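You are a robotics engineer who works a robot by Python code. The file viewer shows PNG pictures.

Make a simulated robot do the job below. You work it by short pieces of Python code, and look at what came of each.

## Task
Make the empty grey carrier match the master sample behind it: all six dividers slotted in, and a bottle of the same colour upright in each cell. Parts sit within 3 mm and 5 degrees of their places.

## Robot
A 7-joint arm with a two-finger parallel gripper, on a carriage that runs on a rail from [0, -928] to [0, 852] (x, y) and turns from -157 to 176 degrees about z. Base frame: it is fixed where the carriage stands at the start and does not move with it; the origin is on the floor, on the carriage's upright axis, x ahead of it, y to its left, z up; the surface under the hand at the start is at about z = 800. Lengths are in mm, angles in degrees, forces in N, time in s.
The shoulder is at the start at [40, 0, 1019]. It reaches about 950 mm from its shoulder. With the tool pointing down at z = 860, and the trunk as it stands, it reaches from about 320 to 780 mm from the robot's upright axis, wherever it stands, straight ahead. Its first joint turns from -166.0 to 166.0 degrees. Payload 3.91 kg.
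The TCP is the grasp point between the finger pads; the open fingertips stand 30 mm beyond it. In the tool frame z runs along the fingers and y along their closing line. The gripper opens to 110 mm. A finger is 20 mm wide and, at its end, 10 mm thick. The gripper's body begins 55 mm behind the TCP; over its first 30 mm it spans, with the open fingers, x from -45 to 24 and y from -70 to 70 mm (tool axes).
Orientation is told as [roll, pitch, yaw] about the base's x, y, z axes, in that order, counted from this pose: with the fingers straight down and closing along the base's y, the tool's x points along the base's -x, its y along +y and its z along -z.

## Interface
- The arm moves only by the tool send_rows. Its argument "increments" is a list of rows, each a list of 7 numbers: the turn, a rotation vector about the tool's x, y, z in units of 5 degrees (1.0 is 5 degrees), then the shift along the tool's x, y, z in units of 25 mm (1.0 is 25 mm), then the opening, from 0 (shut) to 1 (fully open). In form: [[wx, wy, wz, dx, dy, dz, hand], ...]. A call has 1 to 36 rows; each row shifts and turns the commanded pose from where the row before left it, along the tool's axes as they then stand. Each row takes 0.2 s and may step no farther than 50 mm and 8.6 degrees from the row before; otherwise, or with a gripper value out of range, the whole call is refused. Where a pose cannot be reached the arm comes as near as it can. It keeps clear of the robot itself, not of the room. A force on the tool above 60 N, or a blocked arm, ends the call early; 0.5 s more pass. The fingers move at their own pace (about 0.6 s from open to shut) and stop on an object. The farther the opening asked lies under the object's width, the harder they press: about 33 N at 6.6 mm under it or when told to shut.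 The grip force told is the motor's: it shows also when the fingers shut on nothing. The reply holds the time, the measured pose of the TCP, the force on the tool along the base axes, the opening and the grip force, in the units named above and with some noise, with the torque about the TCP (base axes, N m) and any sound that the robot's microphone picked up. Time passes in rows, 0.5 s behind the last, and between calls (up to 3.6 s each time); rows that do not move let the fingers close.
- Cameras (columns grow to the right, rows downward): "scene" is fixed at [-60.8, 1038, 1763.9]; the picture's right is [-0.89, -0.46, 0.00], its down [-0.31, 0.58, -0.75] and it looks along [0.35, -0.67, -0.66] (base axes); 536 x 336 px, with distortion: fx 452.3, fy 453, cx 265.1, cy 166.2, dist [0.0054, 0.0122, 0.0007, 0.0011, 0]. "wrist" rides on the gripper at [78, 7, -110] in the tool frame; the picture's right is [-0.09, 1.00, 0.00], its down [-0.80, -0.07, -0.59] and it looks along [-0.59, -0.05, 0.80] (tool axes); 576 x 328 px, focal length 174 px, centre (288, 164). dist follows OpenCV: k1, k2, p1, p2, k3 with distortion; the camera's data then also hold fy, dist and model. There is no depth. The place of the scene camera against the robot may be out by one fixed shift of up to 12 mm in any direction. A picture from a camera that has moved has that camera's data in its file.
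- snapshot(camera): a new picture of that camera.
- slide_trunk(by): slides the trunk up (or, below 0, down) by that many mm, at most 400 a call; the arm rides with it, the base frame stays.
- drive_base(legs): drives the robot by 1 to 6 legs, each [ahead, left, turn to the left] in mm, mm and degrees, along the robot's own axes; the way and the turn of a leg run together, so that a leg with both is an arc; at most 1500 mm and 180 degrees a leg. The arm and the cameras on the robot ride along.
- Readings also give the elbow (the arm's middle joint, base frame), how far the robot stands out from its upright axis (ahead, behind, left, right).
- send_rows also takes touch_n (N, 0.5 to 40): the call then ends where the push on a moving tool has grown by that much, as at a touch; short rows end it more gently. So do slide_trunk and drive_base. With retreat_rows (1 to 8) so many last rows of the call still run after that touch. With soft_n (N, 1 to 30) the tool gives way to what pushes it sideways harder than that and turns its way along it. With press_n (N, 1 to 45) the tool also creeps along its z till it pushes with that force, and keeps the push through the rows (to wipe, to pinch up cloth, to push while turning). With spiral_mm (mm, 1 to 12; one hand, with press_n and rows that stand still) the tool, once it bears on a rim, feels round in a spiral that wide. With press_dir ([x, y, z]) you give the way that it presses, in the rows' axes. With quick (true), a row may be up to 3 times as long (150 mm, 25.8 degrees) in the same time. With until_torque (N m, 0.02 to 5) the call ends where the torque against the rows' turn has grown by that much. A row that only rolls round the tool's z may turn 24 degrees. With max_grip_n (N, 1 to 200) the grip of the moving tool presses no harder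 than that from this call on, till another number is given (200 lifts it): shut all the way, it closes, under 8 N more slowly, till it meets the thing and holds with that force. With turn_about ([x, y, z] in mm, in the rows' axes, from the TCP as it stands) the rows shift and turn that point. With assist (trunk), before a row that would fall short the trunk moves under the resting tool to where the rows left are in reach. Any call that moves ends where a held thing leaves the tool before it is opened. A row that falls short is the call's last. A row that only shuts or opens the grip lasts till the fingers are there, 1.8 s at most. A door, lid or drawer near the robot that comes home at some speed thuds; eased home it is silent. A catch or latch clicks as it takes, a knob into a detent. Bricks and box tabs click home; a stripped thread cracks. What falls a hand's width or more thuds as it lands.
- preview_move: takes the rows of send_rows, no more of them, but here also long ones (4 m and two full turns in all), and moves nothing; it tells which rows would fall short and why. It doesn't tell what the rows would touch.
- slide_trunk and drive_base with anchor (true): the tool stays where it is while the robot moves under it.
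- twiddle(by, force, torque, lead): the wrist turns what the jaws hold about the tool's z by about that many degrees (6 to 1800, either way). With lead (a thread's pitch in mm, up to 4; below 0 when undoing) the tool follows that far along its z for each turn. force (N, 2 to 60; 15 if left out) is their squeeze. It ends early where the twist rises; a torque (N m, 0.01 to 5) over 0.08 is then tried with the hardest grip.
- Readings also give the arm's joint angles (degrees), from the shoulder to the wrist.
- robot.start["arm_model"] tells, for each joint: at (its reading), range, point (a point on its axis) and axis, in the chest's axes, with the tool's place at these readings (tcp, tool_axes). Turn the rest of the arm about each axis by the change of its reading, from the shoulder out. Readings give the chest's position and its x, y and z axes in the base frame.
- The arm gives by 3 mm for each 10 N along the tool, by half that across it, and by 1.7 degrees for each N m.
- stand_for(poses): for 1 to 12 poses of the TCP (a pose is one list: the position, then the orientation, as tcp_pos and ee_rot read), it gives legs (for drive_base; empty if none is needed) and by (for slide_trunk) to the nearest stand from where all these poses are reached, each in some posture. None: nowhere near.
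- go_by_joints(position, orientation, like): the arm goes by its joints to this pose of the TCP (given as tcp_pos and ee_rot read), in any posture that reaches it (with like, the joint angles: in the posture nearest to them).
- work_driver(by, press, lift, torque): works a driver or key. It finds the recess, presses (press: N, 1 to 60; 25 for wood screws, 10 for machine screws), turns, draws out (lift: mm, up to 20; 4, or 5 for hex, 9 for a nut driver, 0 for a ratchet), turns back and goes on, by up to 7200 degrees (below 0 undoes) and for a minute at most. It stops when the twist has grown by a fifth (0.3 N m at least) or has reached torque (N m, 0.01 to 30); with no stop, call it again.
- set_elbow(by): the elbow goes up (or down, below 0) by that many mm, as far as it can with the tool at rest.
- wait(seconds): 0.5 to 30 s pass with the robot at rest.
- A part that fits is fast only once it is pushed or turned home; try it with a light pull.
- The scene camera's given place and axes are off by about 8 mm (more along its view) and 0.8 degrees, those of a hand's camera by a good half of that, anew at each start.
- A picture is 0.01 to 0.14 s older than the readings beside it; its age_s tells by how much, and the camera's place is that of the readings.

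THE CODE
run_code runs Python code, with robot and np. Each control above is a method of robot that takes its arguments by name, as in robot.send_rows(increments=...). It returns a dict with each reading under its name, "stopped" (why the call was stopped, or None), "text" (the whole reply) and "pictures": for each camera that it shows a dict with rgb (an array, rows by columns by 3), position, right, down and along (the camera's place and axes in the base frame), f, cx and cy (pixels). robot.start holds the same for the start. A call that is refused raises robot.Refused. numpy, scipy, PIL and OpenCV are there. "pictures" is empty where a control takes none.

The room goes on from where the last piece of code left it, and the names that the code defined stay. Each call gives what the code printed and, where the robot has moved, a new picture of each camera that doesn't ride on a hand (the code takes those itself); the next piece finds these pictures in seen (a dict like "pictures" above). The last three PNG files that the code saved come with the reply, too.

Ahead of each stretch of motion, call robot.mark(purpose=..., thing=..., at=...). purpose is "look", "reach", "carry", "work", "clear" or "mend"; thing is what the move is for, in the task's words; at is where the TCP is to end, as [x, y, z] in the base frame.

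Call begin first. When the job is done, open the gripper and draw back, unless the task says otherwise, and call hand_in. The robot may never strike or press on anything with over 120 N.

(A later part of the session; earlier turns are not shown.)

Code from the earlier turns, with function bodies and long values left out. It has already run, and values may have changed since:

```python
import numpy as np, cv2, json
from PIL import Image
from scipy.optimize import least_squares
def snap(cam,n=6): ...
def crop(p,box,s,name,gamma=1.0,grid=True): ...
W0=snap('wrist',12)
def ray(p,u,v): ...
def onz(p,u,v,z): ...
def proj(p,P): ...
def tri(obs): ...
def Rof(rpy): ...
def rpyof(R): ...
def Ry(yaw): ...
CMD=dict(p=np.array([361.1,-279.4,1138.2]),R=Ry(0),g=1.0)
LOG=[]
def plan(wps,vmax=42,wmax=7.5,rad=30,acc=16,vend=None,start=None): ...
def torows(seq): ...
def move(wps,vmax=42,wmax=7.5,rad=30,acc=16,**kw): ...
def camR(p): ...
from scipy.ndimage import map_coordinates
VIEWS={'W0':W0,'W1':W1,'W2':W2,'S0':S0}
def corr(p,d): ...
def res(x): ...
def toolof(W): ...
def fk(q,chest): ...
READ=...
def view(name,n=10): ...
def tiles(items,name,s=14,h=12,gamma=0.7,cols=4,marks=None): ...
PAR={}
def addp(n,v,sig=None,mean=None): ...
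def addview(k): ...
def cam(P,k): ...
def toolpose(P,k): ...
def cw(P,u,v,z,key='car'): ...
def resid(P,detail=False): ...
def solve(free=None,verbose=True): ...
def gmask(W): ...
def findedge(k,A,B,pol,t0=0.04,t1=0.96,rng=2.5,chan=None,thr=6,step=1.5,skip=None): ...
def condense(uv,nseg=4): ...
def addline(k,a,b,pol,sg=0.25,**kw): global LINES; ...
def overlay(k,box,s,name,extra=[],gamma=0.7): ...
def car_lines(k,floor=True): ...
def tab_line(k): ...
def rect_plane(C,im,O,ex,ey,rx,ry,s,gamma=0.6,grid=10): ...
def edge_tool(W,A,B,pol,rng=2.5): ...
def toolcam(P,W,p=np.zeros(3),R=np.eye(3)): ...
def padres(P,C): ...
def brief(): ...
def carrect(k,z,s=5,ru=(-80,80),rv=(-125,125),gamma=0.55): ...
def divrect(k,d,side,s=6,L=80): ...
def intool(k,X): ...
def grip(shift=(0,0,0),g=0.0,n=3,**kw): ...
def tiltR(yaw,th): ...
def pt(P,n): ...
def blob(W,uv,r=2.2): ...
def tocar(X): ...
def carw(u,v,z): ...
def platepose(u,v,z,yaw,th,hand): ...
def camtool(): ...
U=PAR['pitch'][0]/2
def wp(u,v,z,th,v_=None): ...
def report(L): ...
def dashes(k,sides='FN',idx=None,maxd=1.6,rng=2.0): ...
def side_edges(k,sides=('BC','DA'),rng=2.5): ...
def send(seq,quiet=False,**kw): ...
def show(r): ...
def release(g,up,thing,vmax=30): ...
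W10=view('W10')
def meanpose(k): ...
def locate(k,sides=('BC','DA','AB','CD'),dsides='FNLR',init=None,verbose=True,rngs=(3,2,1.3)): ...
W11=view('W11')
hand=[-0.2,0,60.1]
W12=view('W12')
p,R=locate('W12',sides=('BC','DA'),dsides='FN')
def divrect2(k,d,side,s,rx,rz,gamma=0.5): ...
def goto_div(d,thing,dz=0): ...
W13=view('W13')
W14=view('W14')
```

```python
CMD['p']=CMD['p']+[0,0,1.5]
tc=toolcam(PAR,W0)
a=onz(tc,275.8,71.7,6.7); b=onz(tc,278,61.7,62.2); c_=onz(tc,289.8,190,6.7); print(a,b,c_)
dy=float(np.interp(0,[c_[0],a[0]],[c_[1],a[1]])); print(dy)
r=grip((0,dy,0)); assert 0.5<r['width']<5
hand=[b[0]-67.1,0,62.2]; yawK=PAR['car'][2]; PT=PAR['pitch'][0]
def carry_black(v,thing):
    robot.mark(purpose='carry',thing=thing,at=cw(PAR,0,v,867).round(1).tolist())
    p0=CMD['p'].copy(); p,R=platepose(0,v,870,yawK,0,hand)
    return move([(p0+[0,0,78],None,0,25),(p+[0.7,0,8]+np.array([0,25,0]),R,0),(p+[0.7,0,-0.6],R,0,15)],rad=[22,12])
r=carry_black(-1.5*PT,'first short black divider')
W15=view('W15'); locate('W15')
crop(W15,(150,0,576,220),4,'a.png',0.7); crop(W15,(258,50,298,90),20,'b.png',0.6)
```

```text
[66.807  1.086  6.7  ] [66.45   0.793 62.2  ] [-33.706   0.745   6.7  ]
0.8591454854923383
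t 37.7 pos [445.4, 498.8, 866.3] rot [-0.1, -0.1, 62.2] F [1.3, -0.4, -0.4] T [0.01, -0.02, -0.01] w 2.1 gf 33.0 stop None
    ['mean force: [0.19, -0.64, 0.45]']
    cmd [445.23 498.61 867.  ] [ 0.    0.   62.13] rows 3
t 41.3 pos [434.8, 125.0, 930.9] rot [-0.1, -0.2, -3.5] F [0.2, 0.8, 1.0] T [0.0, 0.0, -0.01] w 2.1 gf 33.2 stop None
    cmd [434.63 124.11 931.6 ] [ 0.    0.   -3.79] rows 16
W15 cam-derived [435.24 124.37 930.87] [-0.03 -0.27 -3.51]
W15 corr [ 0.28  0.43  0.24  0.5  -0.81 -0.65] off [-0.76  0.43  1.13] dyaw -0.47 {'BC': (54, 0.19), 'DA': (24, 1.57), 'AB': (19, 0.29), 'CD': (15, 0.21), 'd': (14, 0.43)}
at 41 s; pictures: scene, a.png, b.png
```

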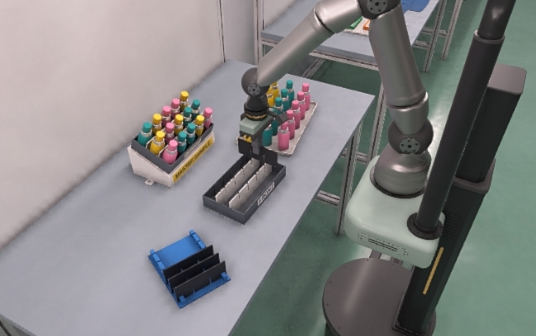

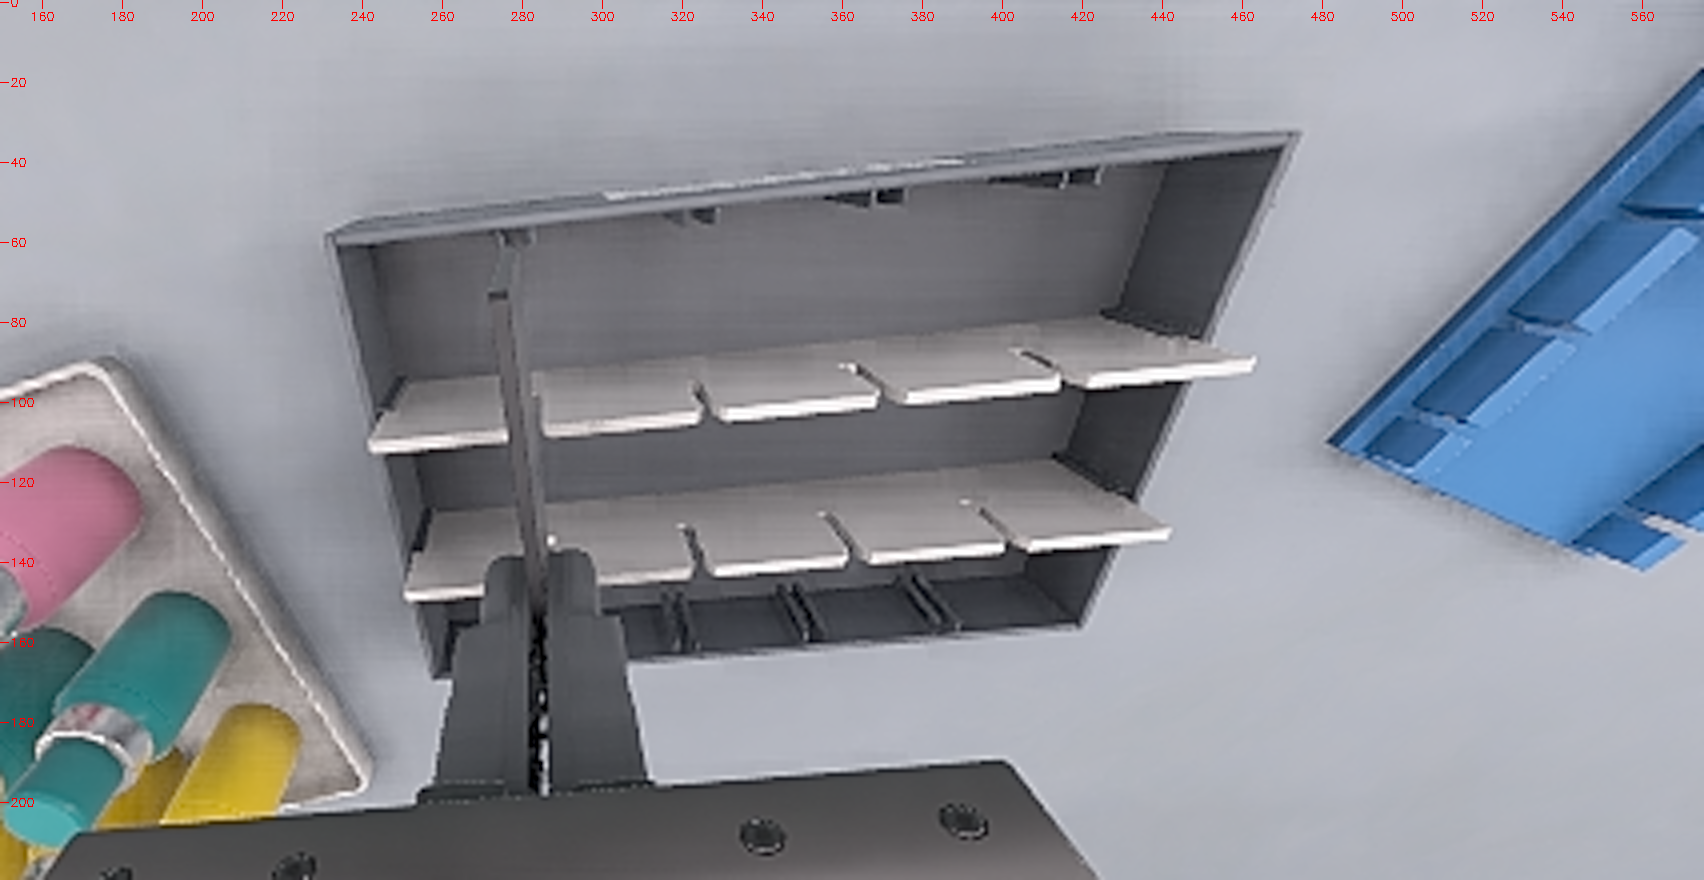

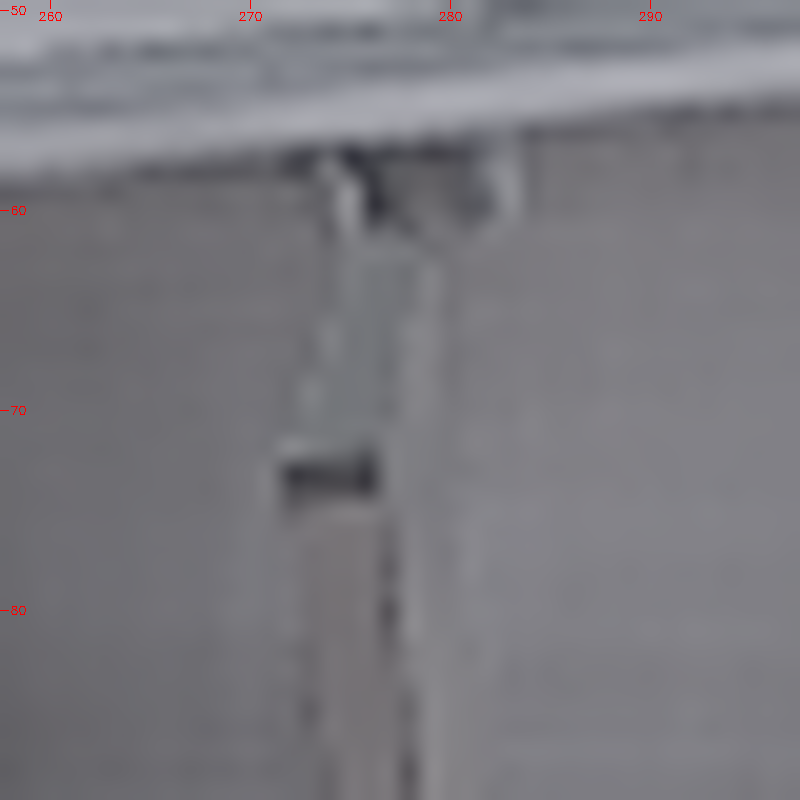

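```python
def loccam(k): return toolcam(PAR,VIEWS[k],*VIEWS[k]['loc'])
def carrect2(k,z,s=5,ru=(-80,80),rv=(-125,125),gamma=0.6,marks=()):
    a=np.radians(PAR['car'][2]); o=rect_plane(loccam(k),VIEWS[k]['f32'],cw(PAR,0,0,z),[-np.sin(a),np.cos(a),0],[np.cos(a),np.sin(a),0],rv,ru,s,gamma,grid=0)
    f=lambda u,v:(int(round((v-rv[0])*s)),int(round((u-ru[0])*s)))
    for m in marks:
        for p,q in zip(m[:-1],m[1:]): cv2.line(o,f(*p),f(*q),(255,0,0),1)
    return o
ai,bi=PAR['cdim'][0]-PAR['cdim'][2],PAR['cdim'][1]-PAR['cdim'][2]
def checkrect(k,name):
    m1=[[(su*ai,sv*bi-sv*15),(su*ai,sv*bi),(su*ai-su*15,sv*bi)] for su in(-1,1) for sv in(-1,1)]+[[(su*ai,v-5),(su*ai,v+5)] for su in(-1,1) for v in(-46,0,46)]+[[(su*(ai-6),i*PT),(su*(ai-10),i*PT)] for su in(-1,1) for i in(-1.5,-.5,.5,1.5)]
    m2=[[(su*U-4,i*PT),(su*U+4,i*PT)] for su in(-1,1) for i in(-1.5,-.5,.5,1.5)]+[[(su*U,v-5),(su*U,v+5)] for su in(-1,1) for v in(-92,-46,0,46,92)]
    Image.fromarray(np.vstack([carrect2(k,PAR['cdim'][3],6,marks=m1),carrect2(k,860.6,6,ru=(-40,40),marks=m2)])).save(name)
p,R=locate('W15',sides=('BC','AB','CD'),dsides='N')
checkrect('W15','a.png')
t=onz(tc,273.9,72.3,7.5); print(t)
hand=[t[0]-67.1,0,62.2]; print(tocar([p+R@(np.array(hand)+[x,0,0]) for x in(67.1,0,-67.1)]))
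```

```text
W15 corr [ 0.4   1.69  0.25  2.43 -1.08 -1.95] off [-2.69  0.7   2.43] dyaw -0.48 {'BC': (54, 0.2), 'AB': (23, 0.7), 'CD': (18, 0.33), 'd': (8, 0.25)}
[66.483 -0.161  7.5  ]
[[-65.332 -69.8   868.763]
 [  1.742 -69.233 866.979]
 [ 68.816 -68.667 865.196]]
at 41 s; pictures: a.png
```

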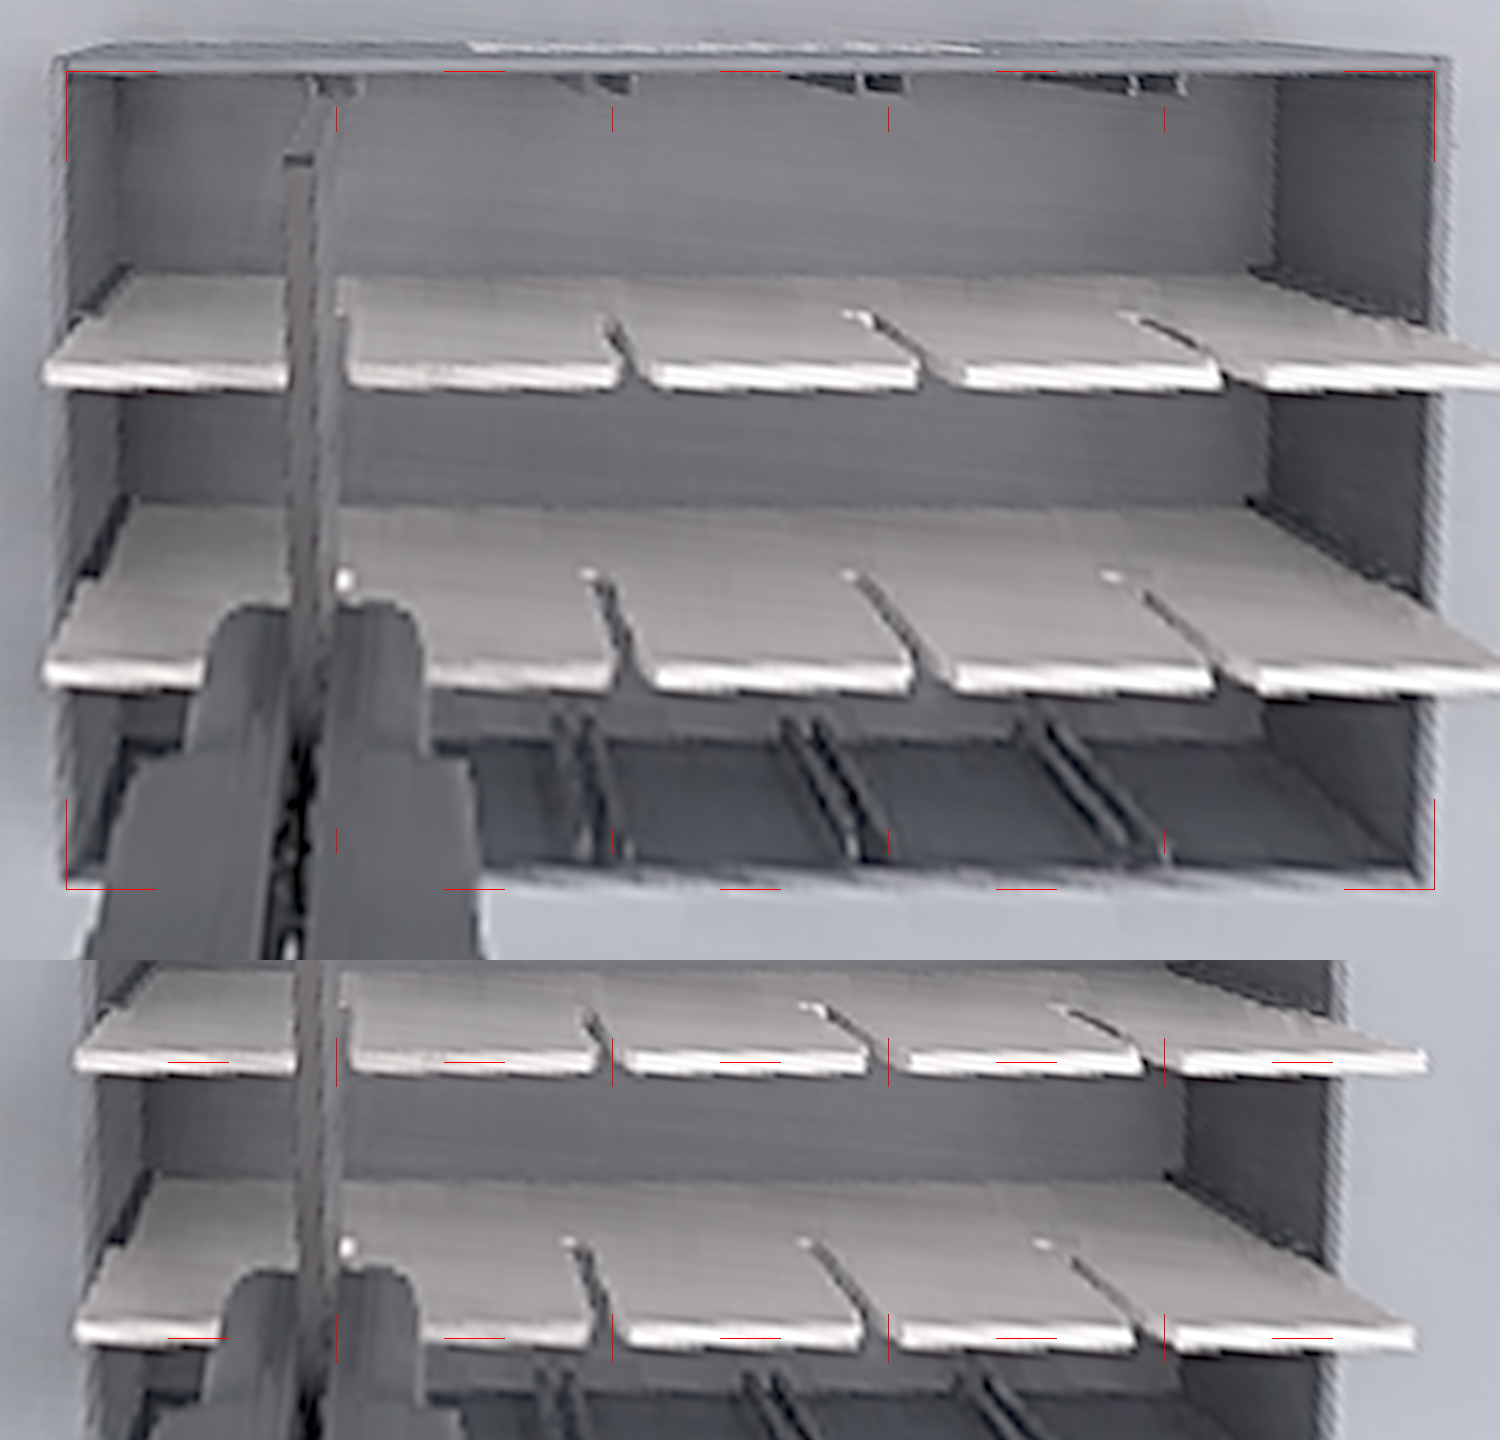

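```python
def back(C,uv,z):
    uv=np.atleast_2d(uv);d=np.outer((uv[:,0]-C['cx'])/C['f'],C['right'])+np.outer((uv[:,1]-C['cy'])/C['f'],C['down'])+C['along']
    return C['position']+d*((z-C['position'][2])/d[:,2])[:,None]
def rob(r): return np.sign(r)*np.sqrt(np.log1p(r*r))
ZD=860.7
def locate(k,sides=('BC','DA','AB','CD'),dsides='FN',whites=True,init=None,verbose=True,rngs=(3,2,1.3),skipv=None):
    W=VIEWS[k];W['tp']=meanpose(k);key='v'+k;PAR[key]=np.zeros(6) if init is None else np.array(init,float)
    a=np.radians(PAR['car'][2]);eu=np.array([np.cos(a),np.sin(a),0]);ev=np.array([-np.sin(a),np.cos(a),0])
    for rng in rngs:
        E=[]
        for a,b in sides:
            A,B=pt(PAR,'c'+a+'i'),pt(PAR,'c'+b+'i');o=(A+B)/2-cw(PAR,0,0,A[2]);o/=np.linalg.norm(o)
            uv=findedge(k,A,B,o,rng=rng,step=4,thr=10)
            if len(uv)>4: E.append((a+b,A,o,uv,0.7))
        if whites:
            for su in(-1,1):
                A,B=cw(PAR,su*U,-113,ZD),cw(PAR,su*U,113,ZD)
                uv=findedge(k,A,B,'ridge',rng=rng,step=5,thr=5,skip=lambda t:np.abs(((t*226-113)/PT)%1-0.5)<0.15)
                if len(uv)>4: E.append(('w%d'%su,A,eu,uv,1.5))
        D=dashes(k,dsides,rng=min(rng,2.8))
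        def f(x,det=False):
            P=dict(PAR);P[key]=x;C=cam(P,k);r={}
            for n,A,o,uv,sg in E: r[n]=((back(C,uv,A[2])-A)@o)/(1 if det else sg)
            r['d']=np.array([((back(C,v[1],PAR['guide'][2])[0]-pt(PAR,n))@(ev if n[2] in 'FN' else eu))/(1 if det else 0.35) for n,v in D.items()])
            if det: return r
            return np.concatenate([rob(v) for v in r.values()]+[x/[0.08,0.08,1,4,4,0.7]])
        o=least_squares(f,PAR[key]);PAR[key]=o.x
    p,R=toolpose(PAR,k);r=f(o.x,True)
    if verbose: print(k,'corr',o.x.round(2),'off',(READ[k][2]-p).round(2),'drot',(rpyof(READ[k][3])-rpyof(R)).round(2),{n:(len(v),round(float(np.median(v)),2),round(float(np.median(np.abs(v))),2)) for n,v in r.items() if len(v)})
    x=PAR.pop(key); W['loc']=(p,R); W['locx']=x
    return p,R
p,R=locate('W15')
checkrect('W15','a.png')
print(tocar([p+R@(np.array(hand)+[x,0,0]) for x in(67.1,0,-67.1)]))
```

```text
W15 corr [ 0.06  0.04  0.23 -0.17 -0.34 -0.06] off [-0.09 -0.04  0.54] drot [-0.    0.14 -0.46] {'BC': (55, 0.08, 0.13), 'DA': (22, 0.54, 0.72), 'AB': (18, -0.2, 0.3), 'CD': (16, 0.07, 0.17), 'w-1': (33, 0.05, 0.06), 'w1': (21, 0.25, 0.25), 'd': (12, 0.2, 0.24)}
[[-66.188 -69.457 868.696]
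 [  0.91  -68.922 868.865]
 [ 68.007 -68.388 869.034]]
at 41 s; pictures: a.png
```

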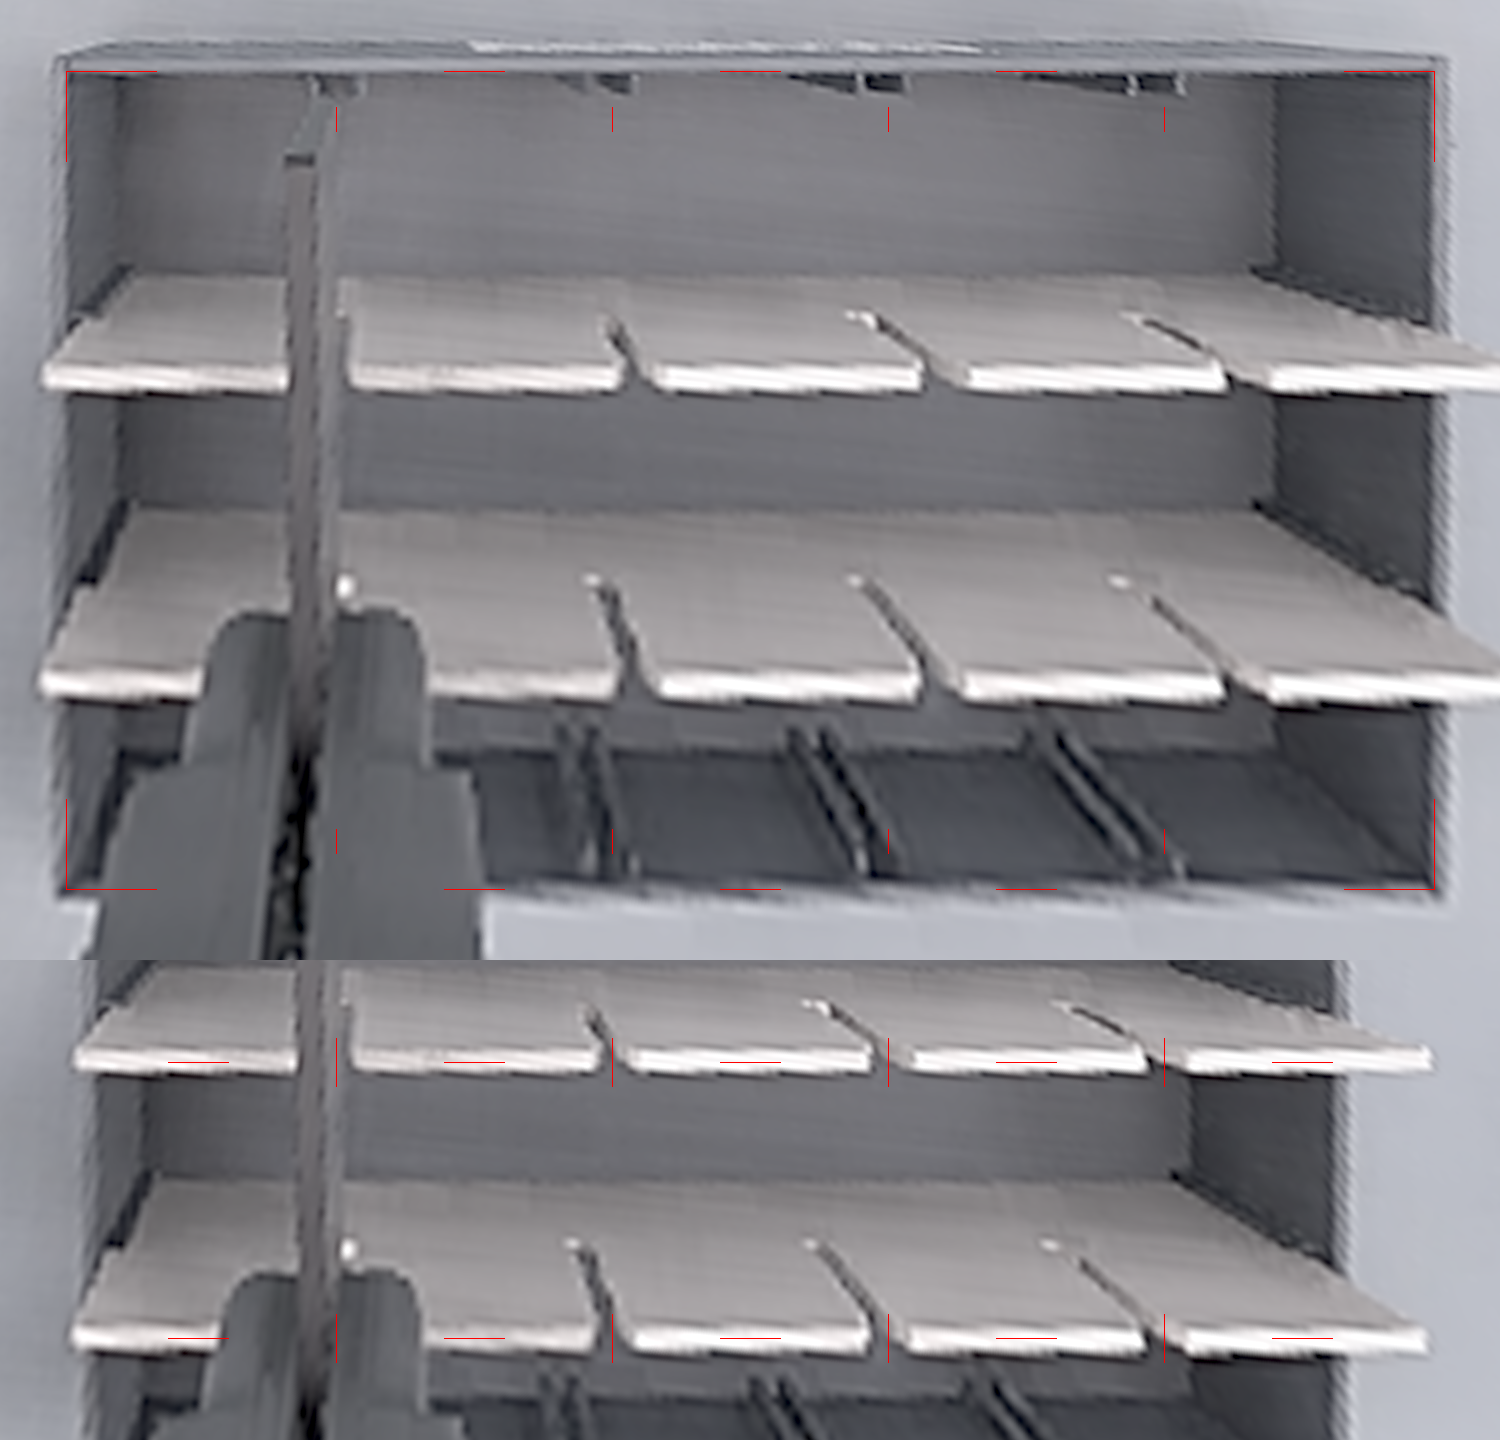

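```python
def black_to(v,zs,k,touch=4,u=0,vs=5):
    p,R=VIEWS[k]['loc']; off=READ[k][2]-p; dyaw=rpyof(READ[k][3])[2]-rpyof(R)[2]
    w=[]
    for z in zs:
        q,Q=platepose(u,v,z,PAR['car'][2]+dyaw,0,hand); w.append((q+off,Q,0,vs))
    return move(w,rad=2,touch_n=touch)
def bstate(k,**kw):
    view(k); p,R=locate(k,**kw); X=tocar([p+R@(np.array(hand)+[x,0,0]) for x in(67.1,0,-67.1)]); print('plate',X.round(2).tolist()); return X
r=black_to(-1.5*PT,[863,846.5],'W15')
X=bstate('W16'); checkrect('W16','a.png')
```

```text
t 42.6 pos [434.3, 125.2, 909.5] rot [0.0, -0.3, -4.0] F [-0.3, -0.2, -0.1] T [0.01, 0.03, 0.03] w 2.1 gf 33.3 stop None
    cmd [433.87 124.08 909.24] [ 0.    0.   -4.24] rows 5
W16 cam-derived [432.88 125.2  908.93] [-0.09 -0.23 -3.91]
W16 corr [ 0.04  0.01  0.2  -0.39 -0.13  0.23] off [ 0.58 -0.62 -0.22] drot [-0.    0.2  -0.43] {'BC': (61, 0.08, 0.08), 'DA': (25, -0.04, 0.73), 'AB': (23, -0.15, 0.16), 'CD': (18, -0.01, 0.12), 'w-1': (35, 0.22, 0.23), 'w1': (22, 0.35, 0.35), 'd': (12, -0.01, 0.18)}
plate [[-67.59, -68.45, 847.02], [-0.49, -68.48, 847.26], [66.61, -68.51, 847.49]]
at 43 s; pictures: scene, a.png
```

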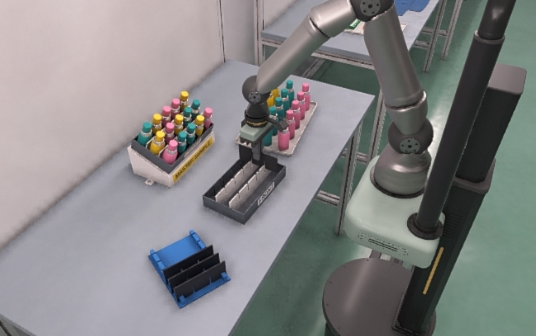

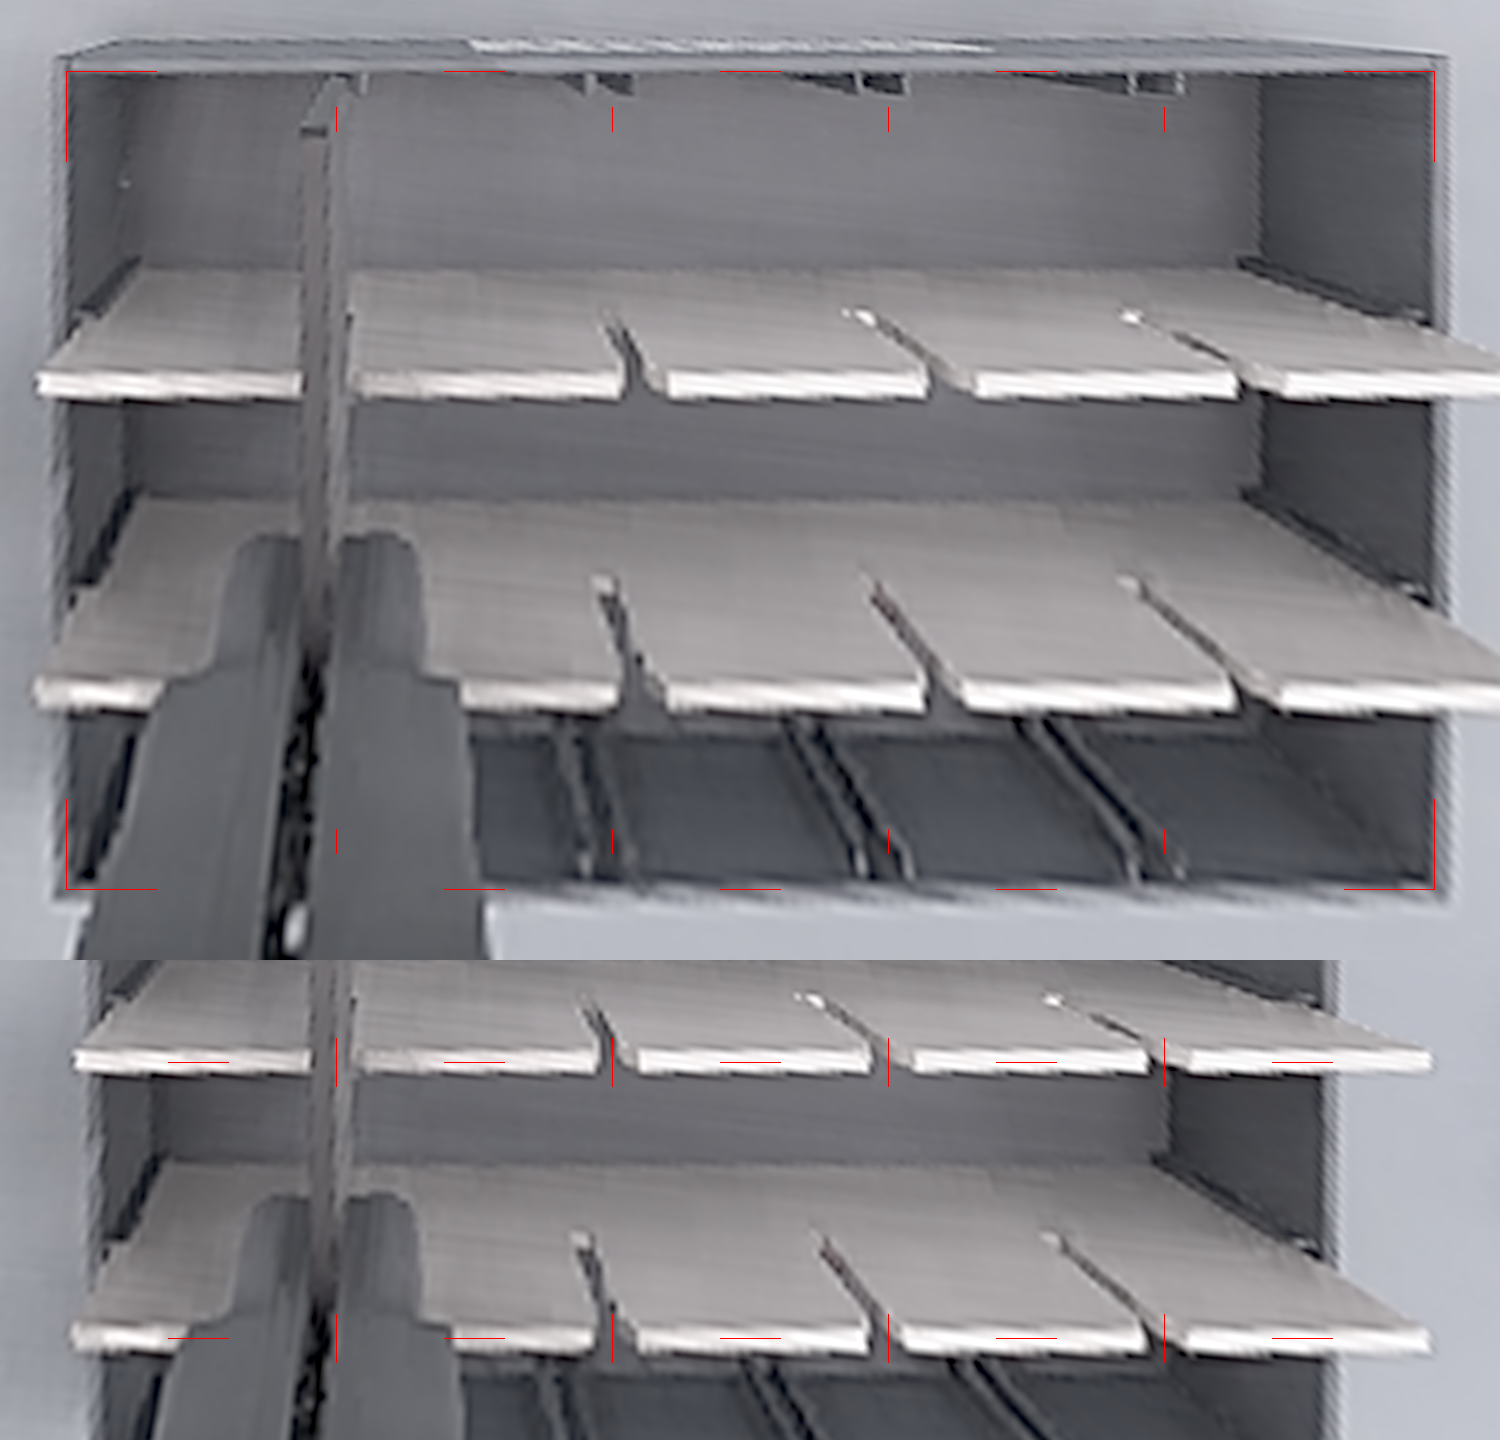

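```python
r=black_to(-1.5*PT+0.2,[844,803.3],'W16',u=-0.1,touch=5)
X=bstate('W17'); crop(VIEWS['W17'],(150,0,576,220),4,'a.png',0.7)
```

```text
t 44.8 pos [433.8, 124.1, 866.4] rot [-0.1, -0.3, -4.0] F [0.1, 0.3, -0.1] T [0.03, 0.0, 0.01] w 2.0 gf 32.8 stop None
    cmd [434.46 123.7  865.28] [ 0.    0.   -4.22] rows 9
W17 cam-derived [433.83 123.12 866.37] [-0.1  -0.27 -3.97]
W17 corr [-0.07 -0.01  0.18 -0.21  0.12 -1.18] off [ 0.64 -0.06  0.45] drot [ 0.15  0.24 -0.37] {'BC': (80, -0.02, 0.12), 'AB': (35, 0.06, 0.06), 'CD': (20, -0.02, 0.06), 'w-1': (39, 0.1, 0.1), 'w1': (26, -0.43, 0.43), 'd': (4, -0.56, 0.56)}
plate [[-66.96, -69.47, 802.36], [0.13, -69.54, 802.64], [67.23, -69.61, 802.92]]
at 45 s; pictures: scene, a.png
```

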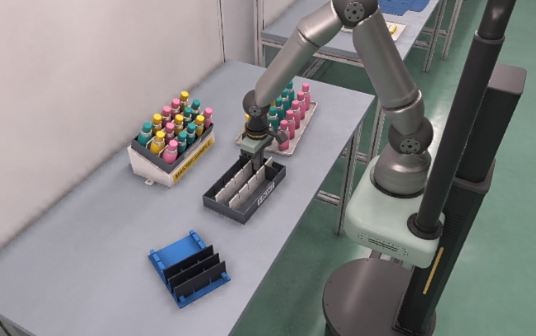

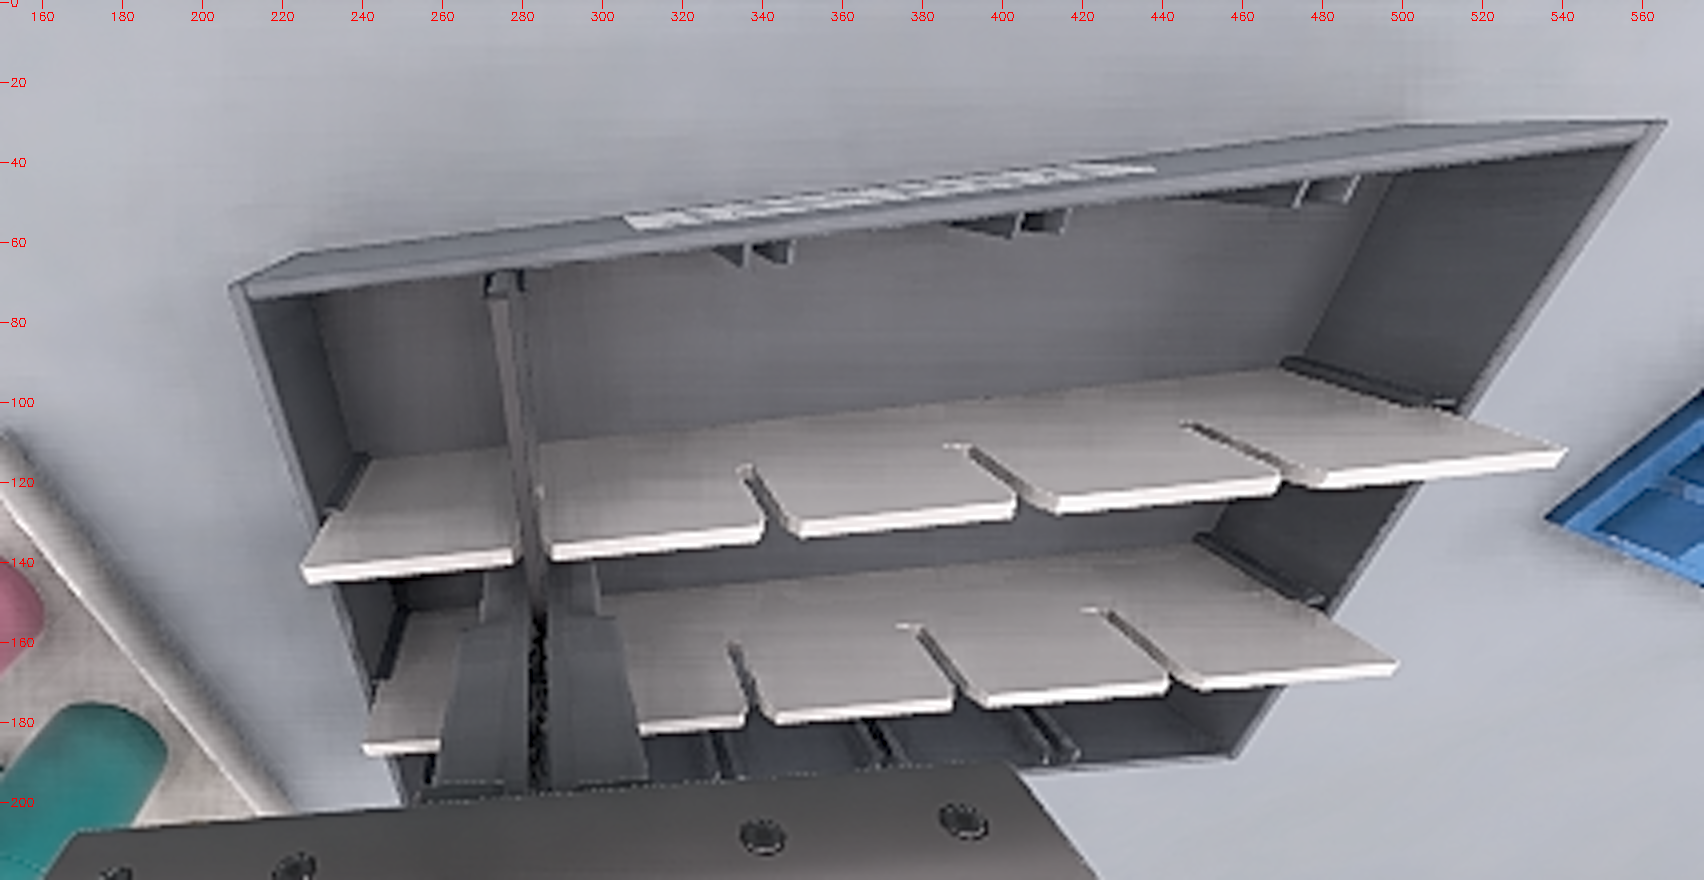

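```python
r=move([(CMD['p']+[0,0,-3],None,0,2)],touch_n=3)
X=bstate('W18')
print(LOG[-1][1]['text'])
```

```text
t 45.6 pos [433.8, 124.0, 866.4] rot [0.0, -0.3, -4.0] F [-0.2, -0.2, 0.1] T [-0.01, -0.01, -0.02] w 2.0 gf 33.4 stop stopped in row 2: the force on the tool changed by as much as was asked; the commanded pos
    cmd [434.46 123.7  866.4 ] [ 0.    0.   -4.22] rows 2
W18 cam-derived [433.83 122.99 866.46] [-0.06 -0.26 -3.97]
W18 corr [-0.07 -0.02  0.18 -0.25  0.05 -1.6 ] off [0.68 0.09 1.58] drot [ 0.1   0.25 -0.37] {'BC': (80, -0.02, 0.13), 'DA': (5, -1.04, 1.04), 'AB': (35, 0.06, 0.06), 'CD': (20, 0.06, 0.06), 'w-1': (37, 0.12, 0.12), 'w1': (26, -0.46, 0.46), 'd': (4, -0.66, 0.66)}
plate [[-66.98, -69.56, 802.33], [0.11, -69.63, 802.62], [67.21, -69.7, 802.91]]
t: 45.6
tcp_pos: [433.8, 124.0, 866.4]
ee_rot: [0.0, -0.3, -4.0]
wrist_force: [-0.2, -0.2, 0.1]
wrist_torque: [-0.01, -0.01, -0.02]
width: 2.0
grasp_force: 33.4
joint angles: [-13.9, 23.5, 4.3, 123.6, -3.5, 32.9, 24.7]
elbow: [218.3, 47.9, 1352.4]
joints allow a turn about the tool's z of: [210.0, -250.0]
trunk travel left (down, up): [-464.0, 126.0]
robot x, y, heading: [3.8, -0.1, 0.0]
stands out: [491.0, 209.0, 1062.0, 1138.0]
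chest position: [-0.0, -0.2, 1018.4]
chest axes: [[1.0, 0.0, 0.0], [0.0, 1.0, 0.0], [0.0, 0.0, 1.0]]
stopped in row 2: the force on the tool changed by as much as was asked; the commanded pose now lies on the row's line, as far along as the tool got
at 46 s; pictures: scene
```

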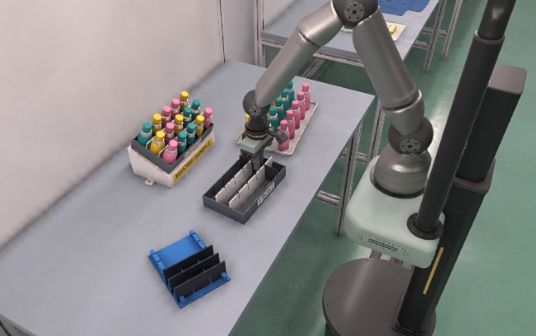

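```python
def lateral(W,ztop):
    im=W['f32'];out=[]
    for x in np.linspace(55,15,9):
        ys=np.arange(-5,5,0.05);uv=proj(tc,[[x,y,ztop] for y in ys])
        s_=map_coordinates(im[...,0]-0.75*im[...,2],[uv[:,1],uv[:,0]],order=1)
        w=np.clip(s_-0.5*s_.max(),0,None);out.append((w*ys).sum()/w.sum())
    return np.array(out)
print(lateral(W14,6.2).round(2))
release(18,44,'first short black divider')
view('W19'); locate('W19')
r=goto_div('k2','second short black divider')
W20=view('W20'); print(lateral(W20,4.9).round(2))
crop(VIEWS['W19'],(150,0,576,220),4,'a.png',0.7); crop(W20,(200,30,450,210),5,'b.png',0.7)
```

```text
[0.8  0.88 0.97 0.95 0.93 0.98 0.97 0.84 0.78]
t 47.3 pos [433.8, 125.3, 910.1] rot [0.0, -0.3, -4.0] F [-0.6, -0.5, -0.5] T [0.01, 0.0, -0.04] w 17.8 gf 0.1 stop None
    cmd [434.46 123.7  910.4 ] [ 0.    0.   -4.22] rows 5
W19 cam-derived [432.83 125.32 909.41] [-0.14 -0.22 -3.99]
W19 corr [ 0.04  0.04  0.17 -0.19 -0.23 -0.13] off [ 0.95 -0.84  0.56] drot [ 0.02  0.16 -0.34] {'BC': (61, 0.08, 0.14), 'DA': (23, 0.08, 0.61), 'AB': (21, -0.2, 0.2), 'CD': (17, 0.02, 0.1), 'w-1': (35, 0.32, 0.32), 'w1': (19, 0.32, 0.32), 'd': (13, 0.11, 0.17)}
t 50.4 pos [418.7, 512.6, 864.0] rot [0.0, 0.0, 62.3] F [-0.6, 0.5, 0.4] T [-0.04, 0.04, 0.03] w 17.8 gf 0.1 stop None
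    cmd [419.36 512.27 865.5 ] [ 0.    0.   62.11] rows 14
W20 cam-derived [419.05 511.99 863.72] [ 0.03  0.06 62.27]
[-0.14  0.02  0.05  0.15  0.15  0.2   0.08 -0.01 -0.02]
at 50 s; pictures: scene, a.png, b.png
```

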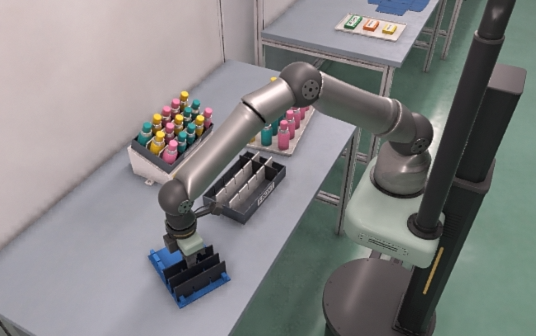

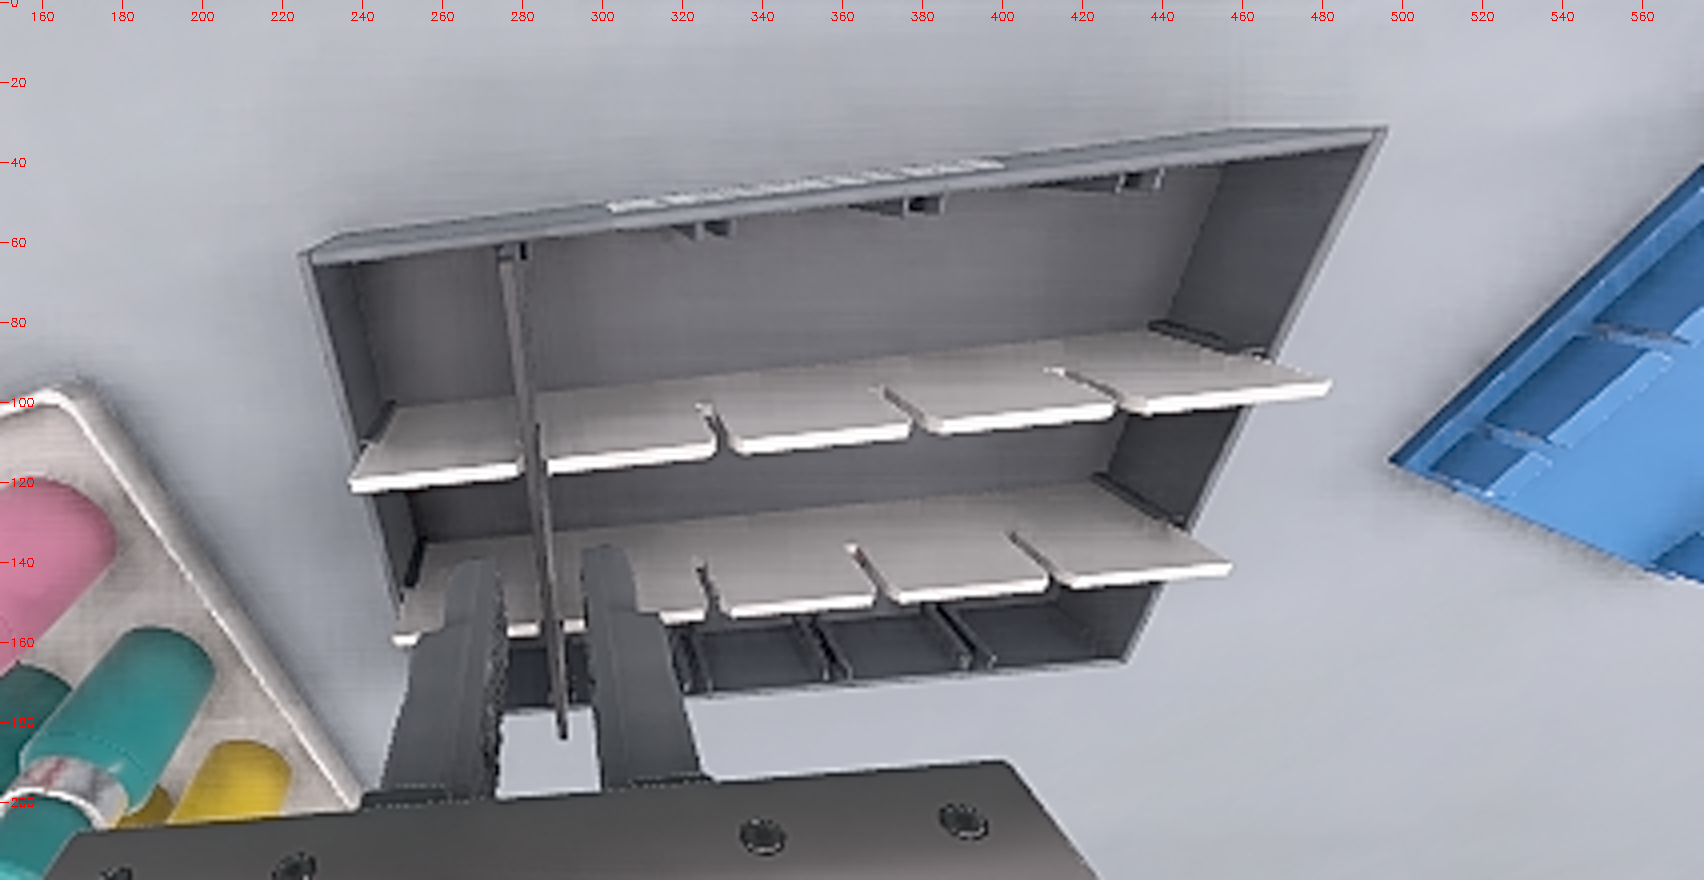

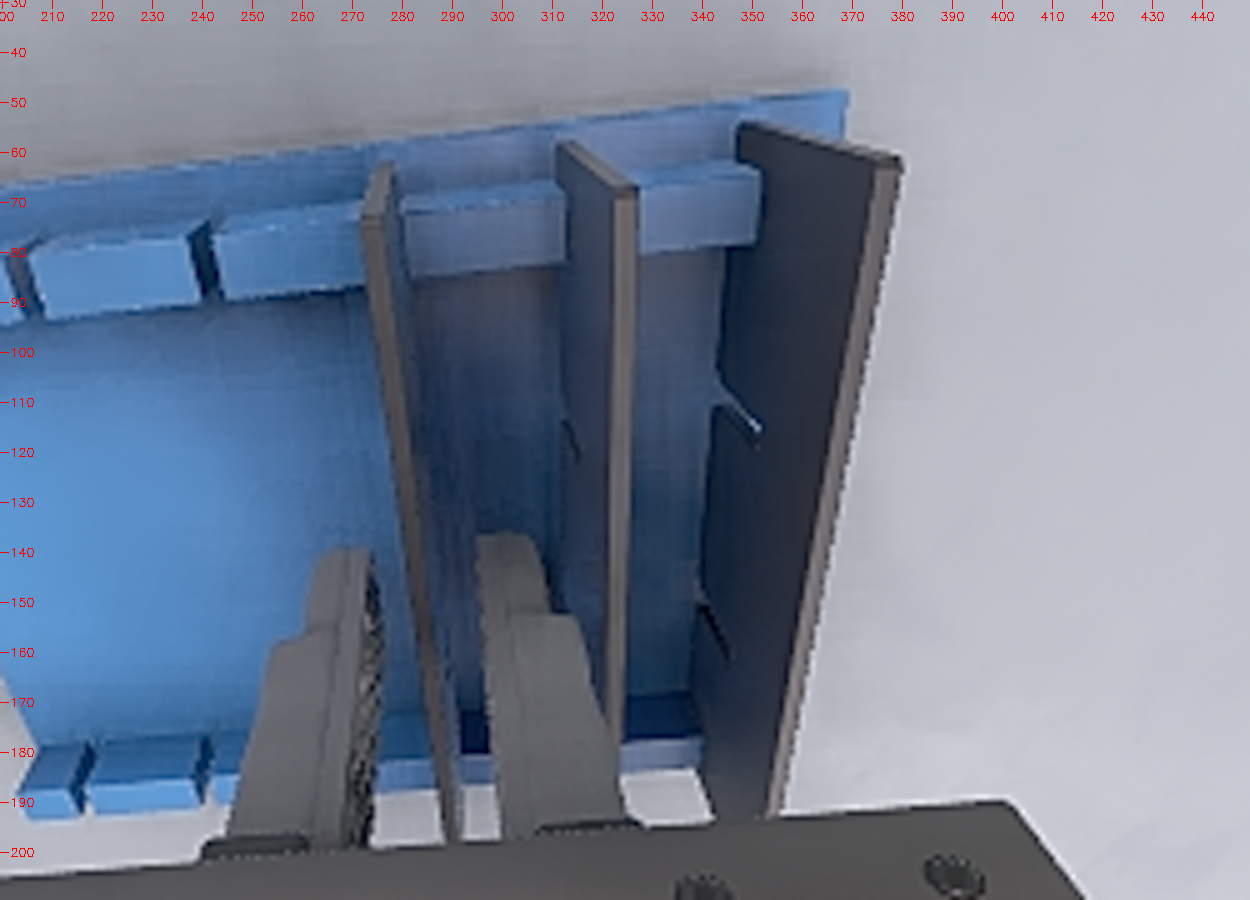

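```python
CMD['p']=CMD['p']+[0,0,-1.0]
def endx(W,ztop):
    xs=np.arange(60,72,0.05);im=W['f32'].mean(2)
    pr=np.mean([map_coordinates(im,proj(tc,[[x,y,ztop+0.5] for x in xs])[:,::-1].T,order=1) for y in(-0.7,-0.1,0.5)],0)
    w=np.clip((np.median(pr)+pr.min())/2-pr,0,None);return (w*xs).sum()/w.sum(),np.median(pr)-pr.min()
print('ref',endx(W15,6.2),endx(VIEWS['W17'],6.2))
def carry_black(v,thing):
    robot.mark(purpose='carry',thing=thing,at=cw(PAR,0,v,805+hand[2]).round(1).tolist())
    p0=CMD['p'].copy(); p,R=platepose(0,v,867,yawK-0.4,0,hand); o=np.array([0.55,-0.4,0])
    return move([(p0+[0,0,84],None,0,25),(p+o+[0,0,22],R,0),(p+o,R,0,8)],rad=[25,11])
r=grip((0,0,0)); assert 0.5<r['width']<5
hand=[-0.6,0,58.8]
r=carry_black(-0.5*PT,'second short black divider')
X=bstate('W21'); print(endx(VIEWS['W21'],3.4)); checkrect('W21','a.png'); tiles([(VIEWS['W21'],(274,72)),(W15,(274,72))],'b.png',s=20)
```

```text
ref (np.float64(65.96854032030161), np.float32(33.49496)) (np.float64(67.36394078979741), np.float32(32.5141))
t 51.4 pos [418.1, 512.6, 866.1] rot [0.0, 0.0, 62.3] F [0.2, -0.2, -0.5] T [0.01, 0.0, -0.03] w 2.2 gf 32.8 stop None
    ['mean force: [0.07, 0.01, -0.27]']
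    cmd [419.36 512.27 864.5 ] [ 0.    0.   62.11] rows 3
t 55.2 pos [436.9, 169.9, 925.2] rot [0.1, -0.1, -4.2] F [0.2, 0.2, -0.3] T [0.0, -0.01, 0.0] w 2.2 gf 32.6 stop None
    cmd [437.57 169.62 925.8 ] [ 0.    0.   -4.19] rows 17
W21 cam-derived [438.15 169.66 924.17] [ 0.2  -0.21 -4.07]
W21 corr [ 0.    0.03  0.14 -0.13  0.48  0.05] off [ 0.15 -0.58  0.7 ] drot [-0.12  0.1  -0.18] {'BC': (55, 0.08, 0.09), 'DA': (19, 1.18, 1.18), 'AB': (19, -0.05, 0.14), 'CD': (21, -0.07, 0.16), 'w-1': (33, 0.13, 0.13), 'w1': (19, 0.2, 0.2), 'd': (11, -0.07, 0.22)}
plate [[-66.61, -22.42, 866.19], [0.48, -22.68, 866.3], [67.58, -22.93, 866.42]]
(np.float64(66.40343827017726), np.float32(34.932728))
at 55 s; pictures: scene, a.png, b.png
```

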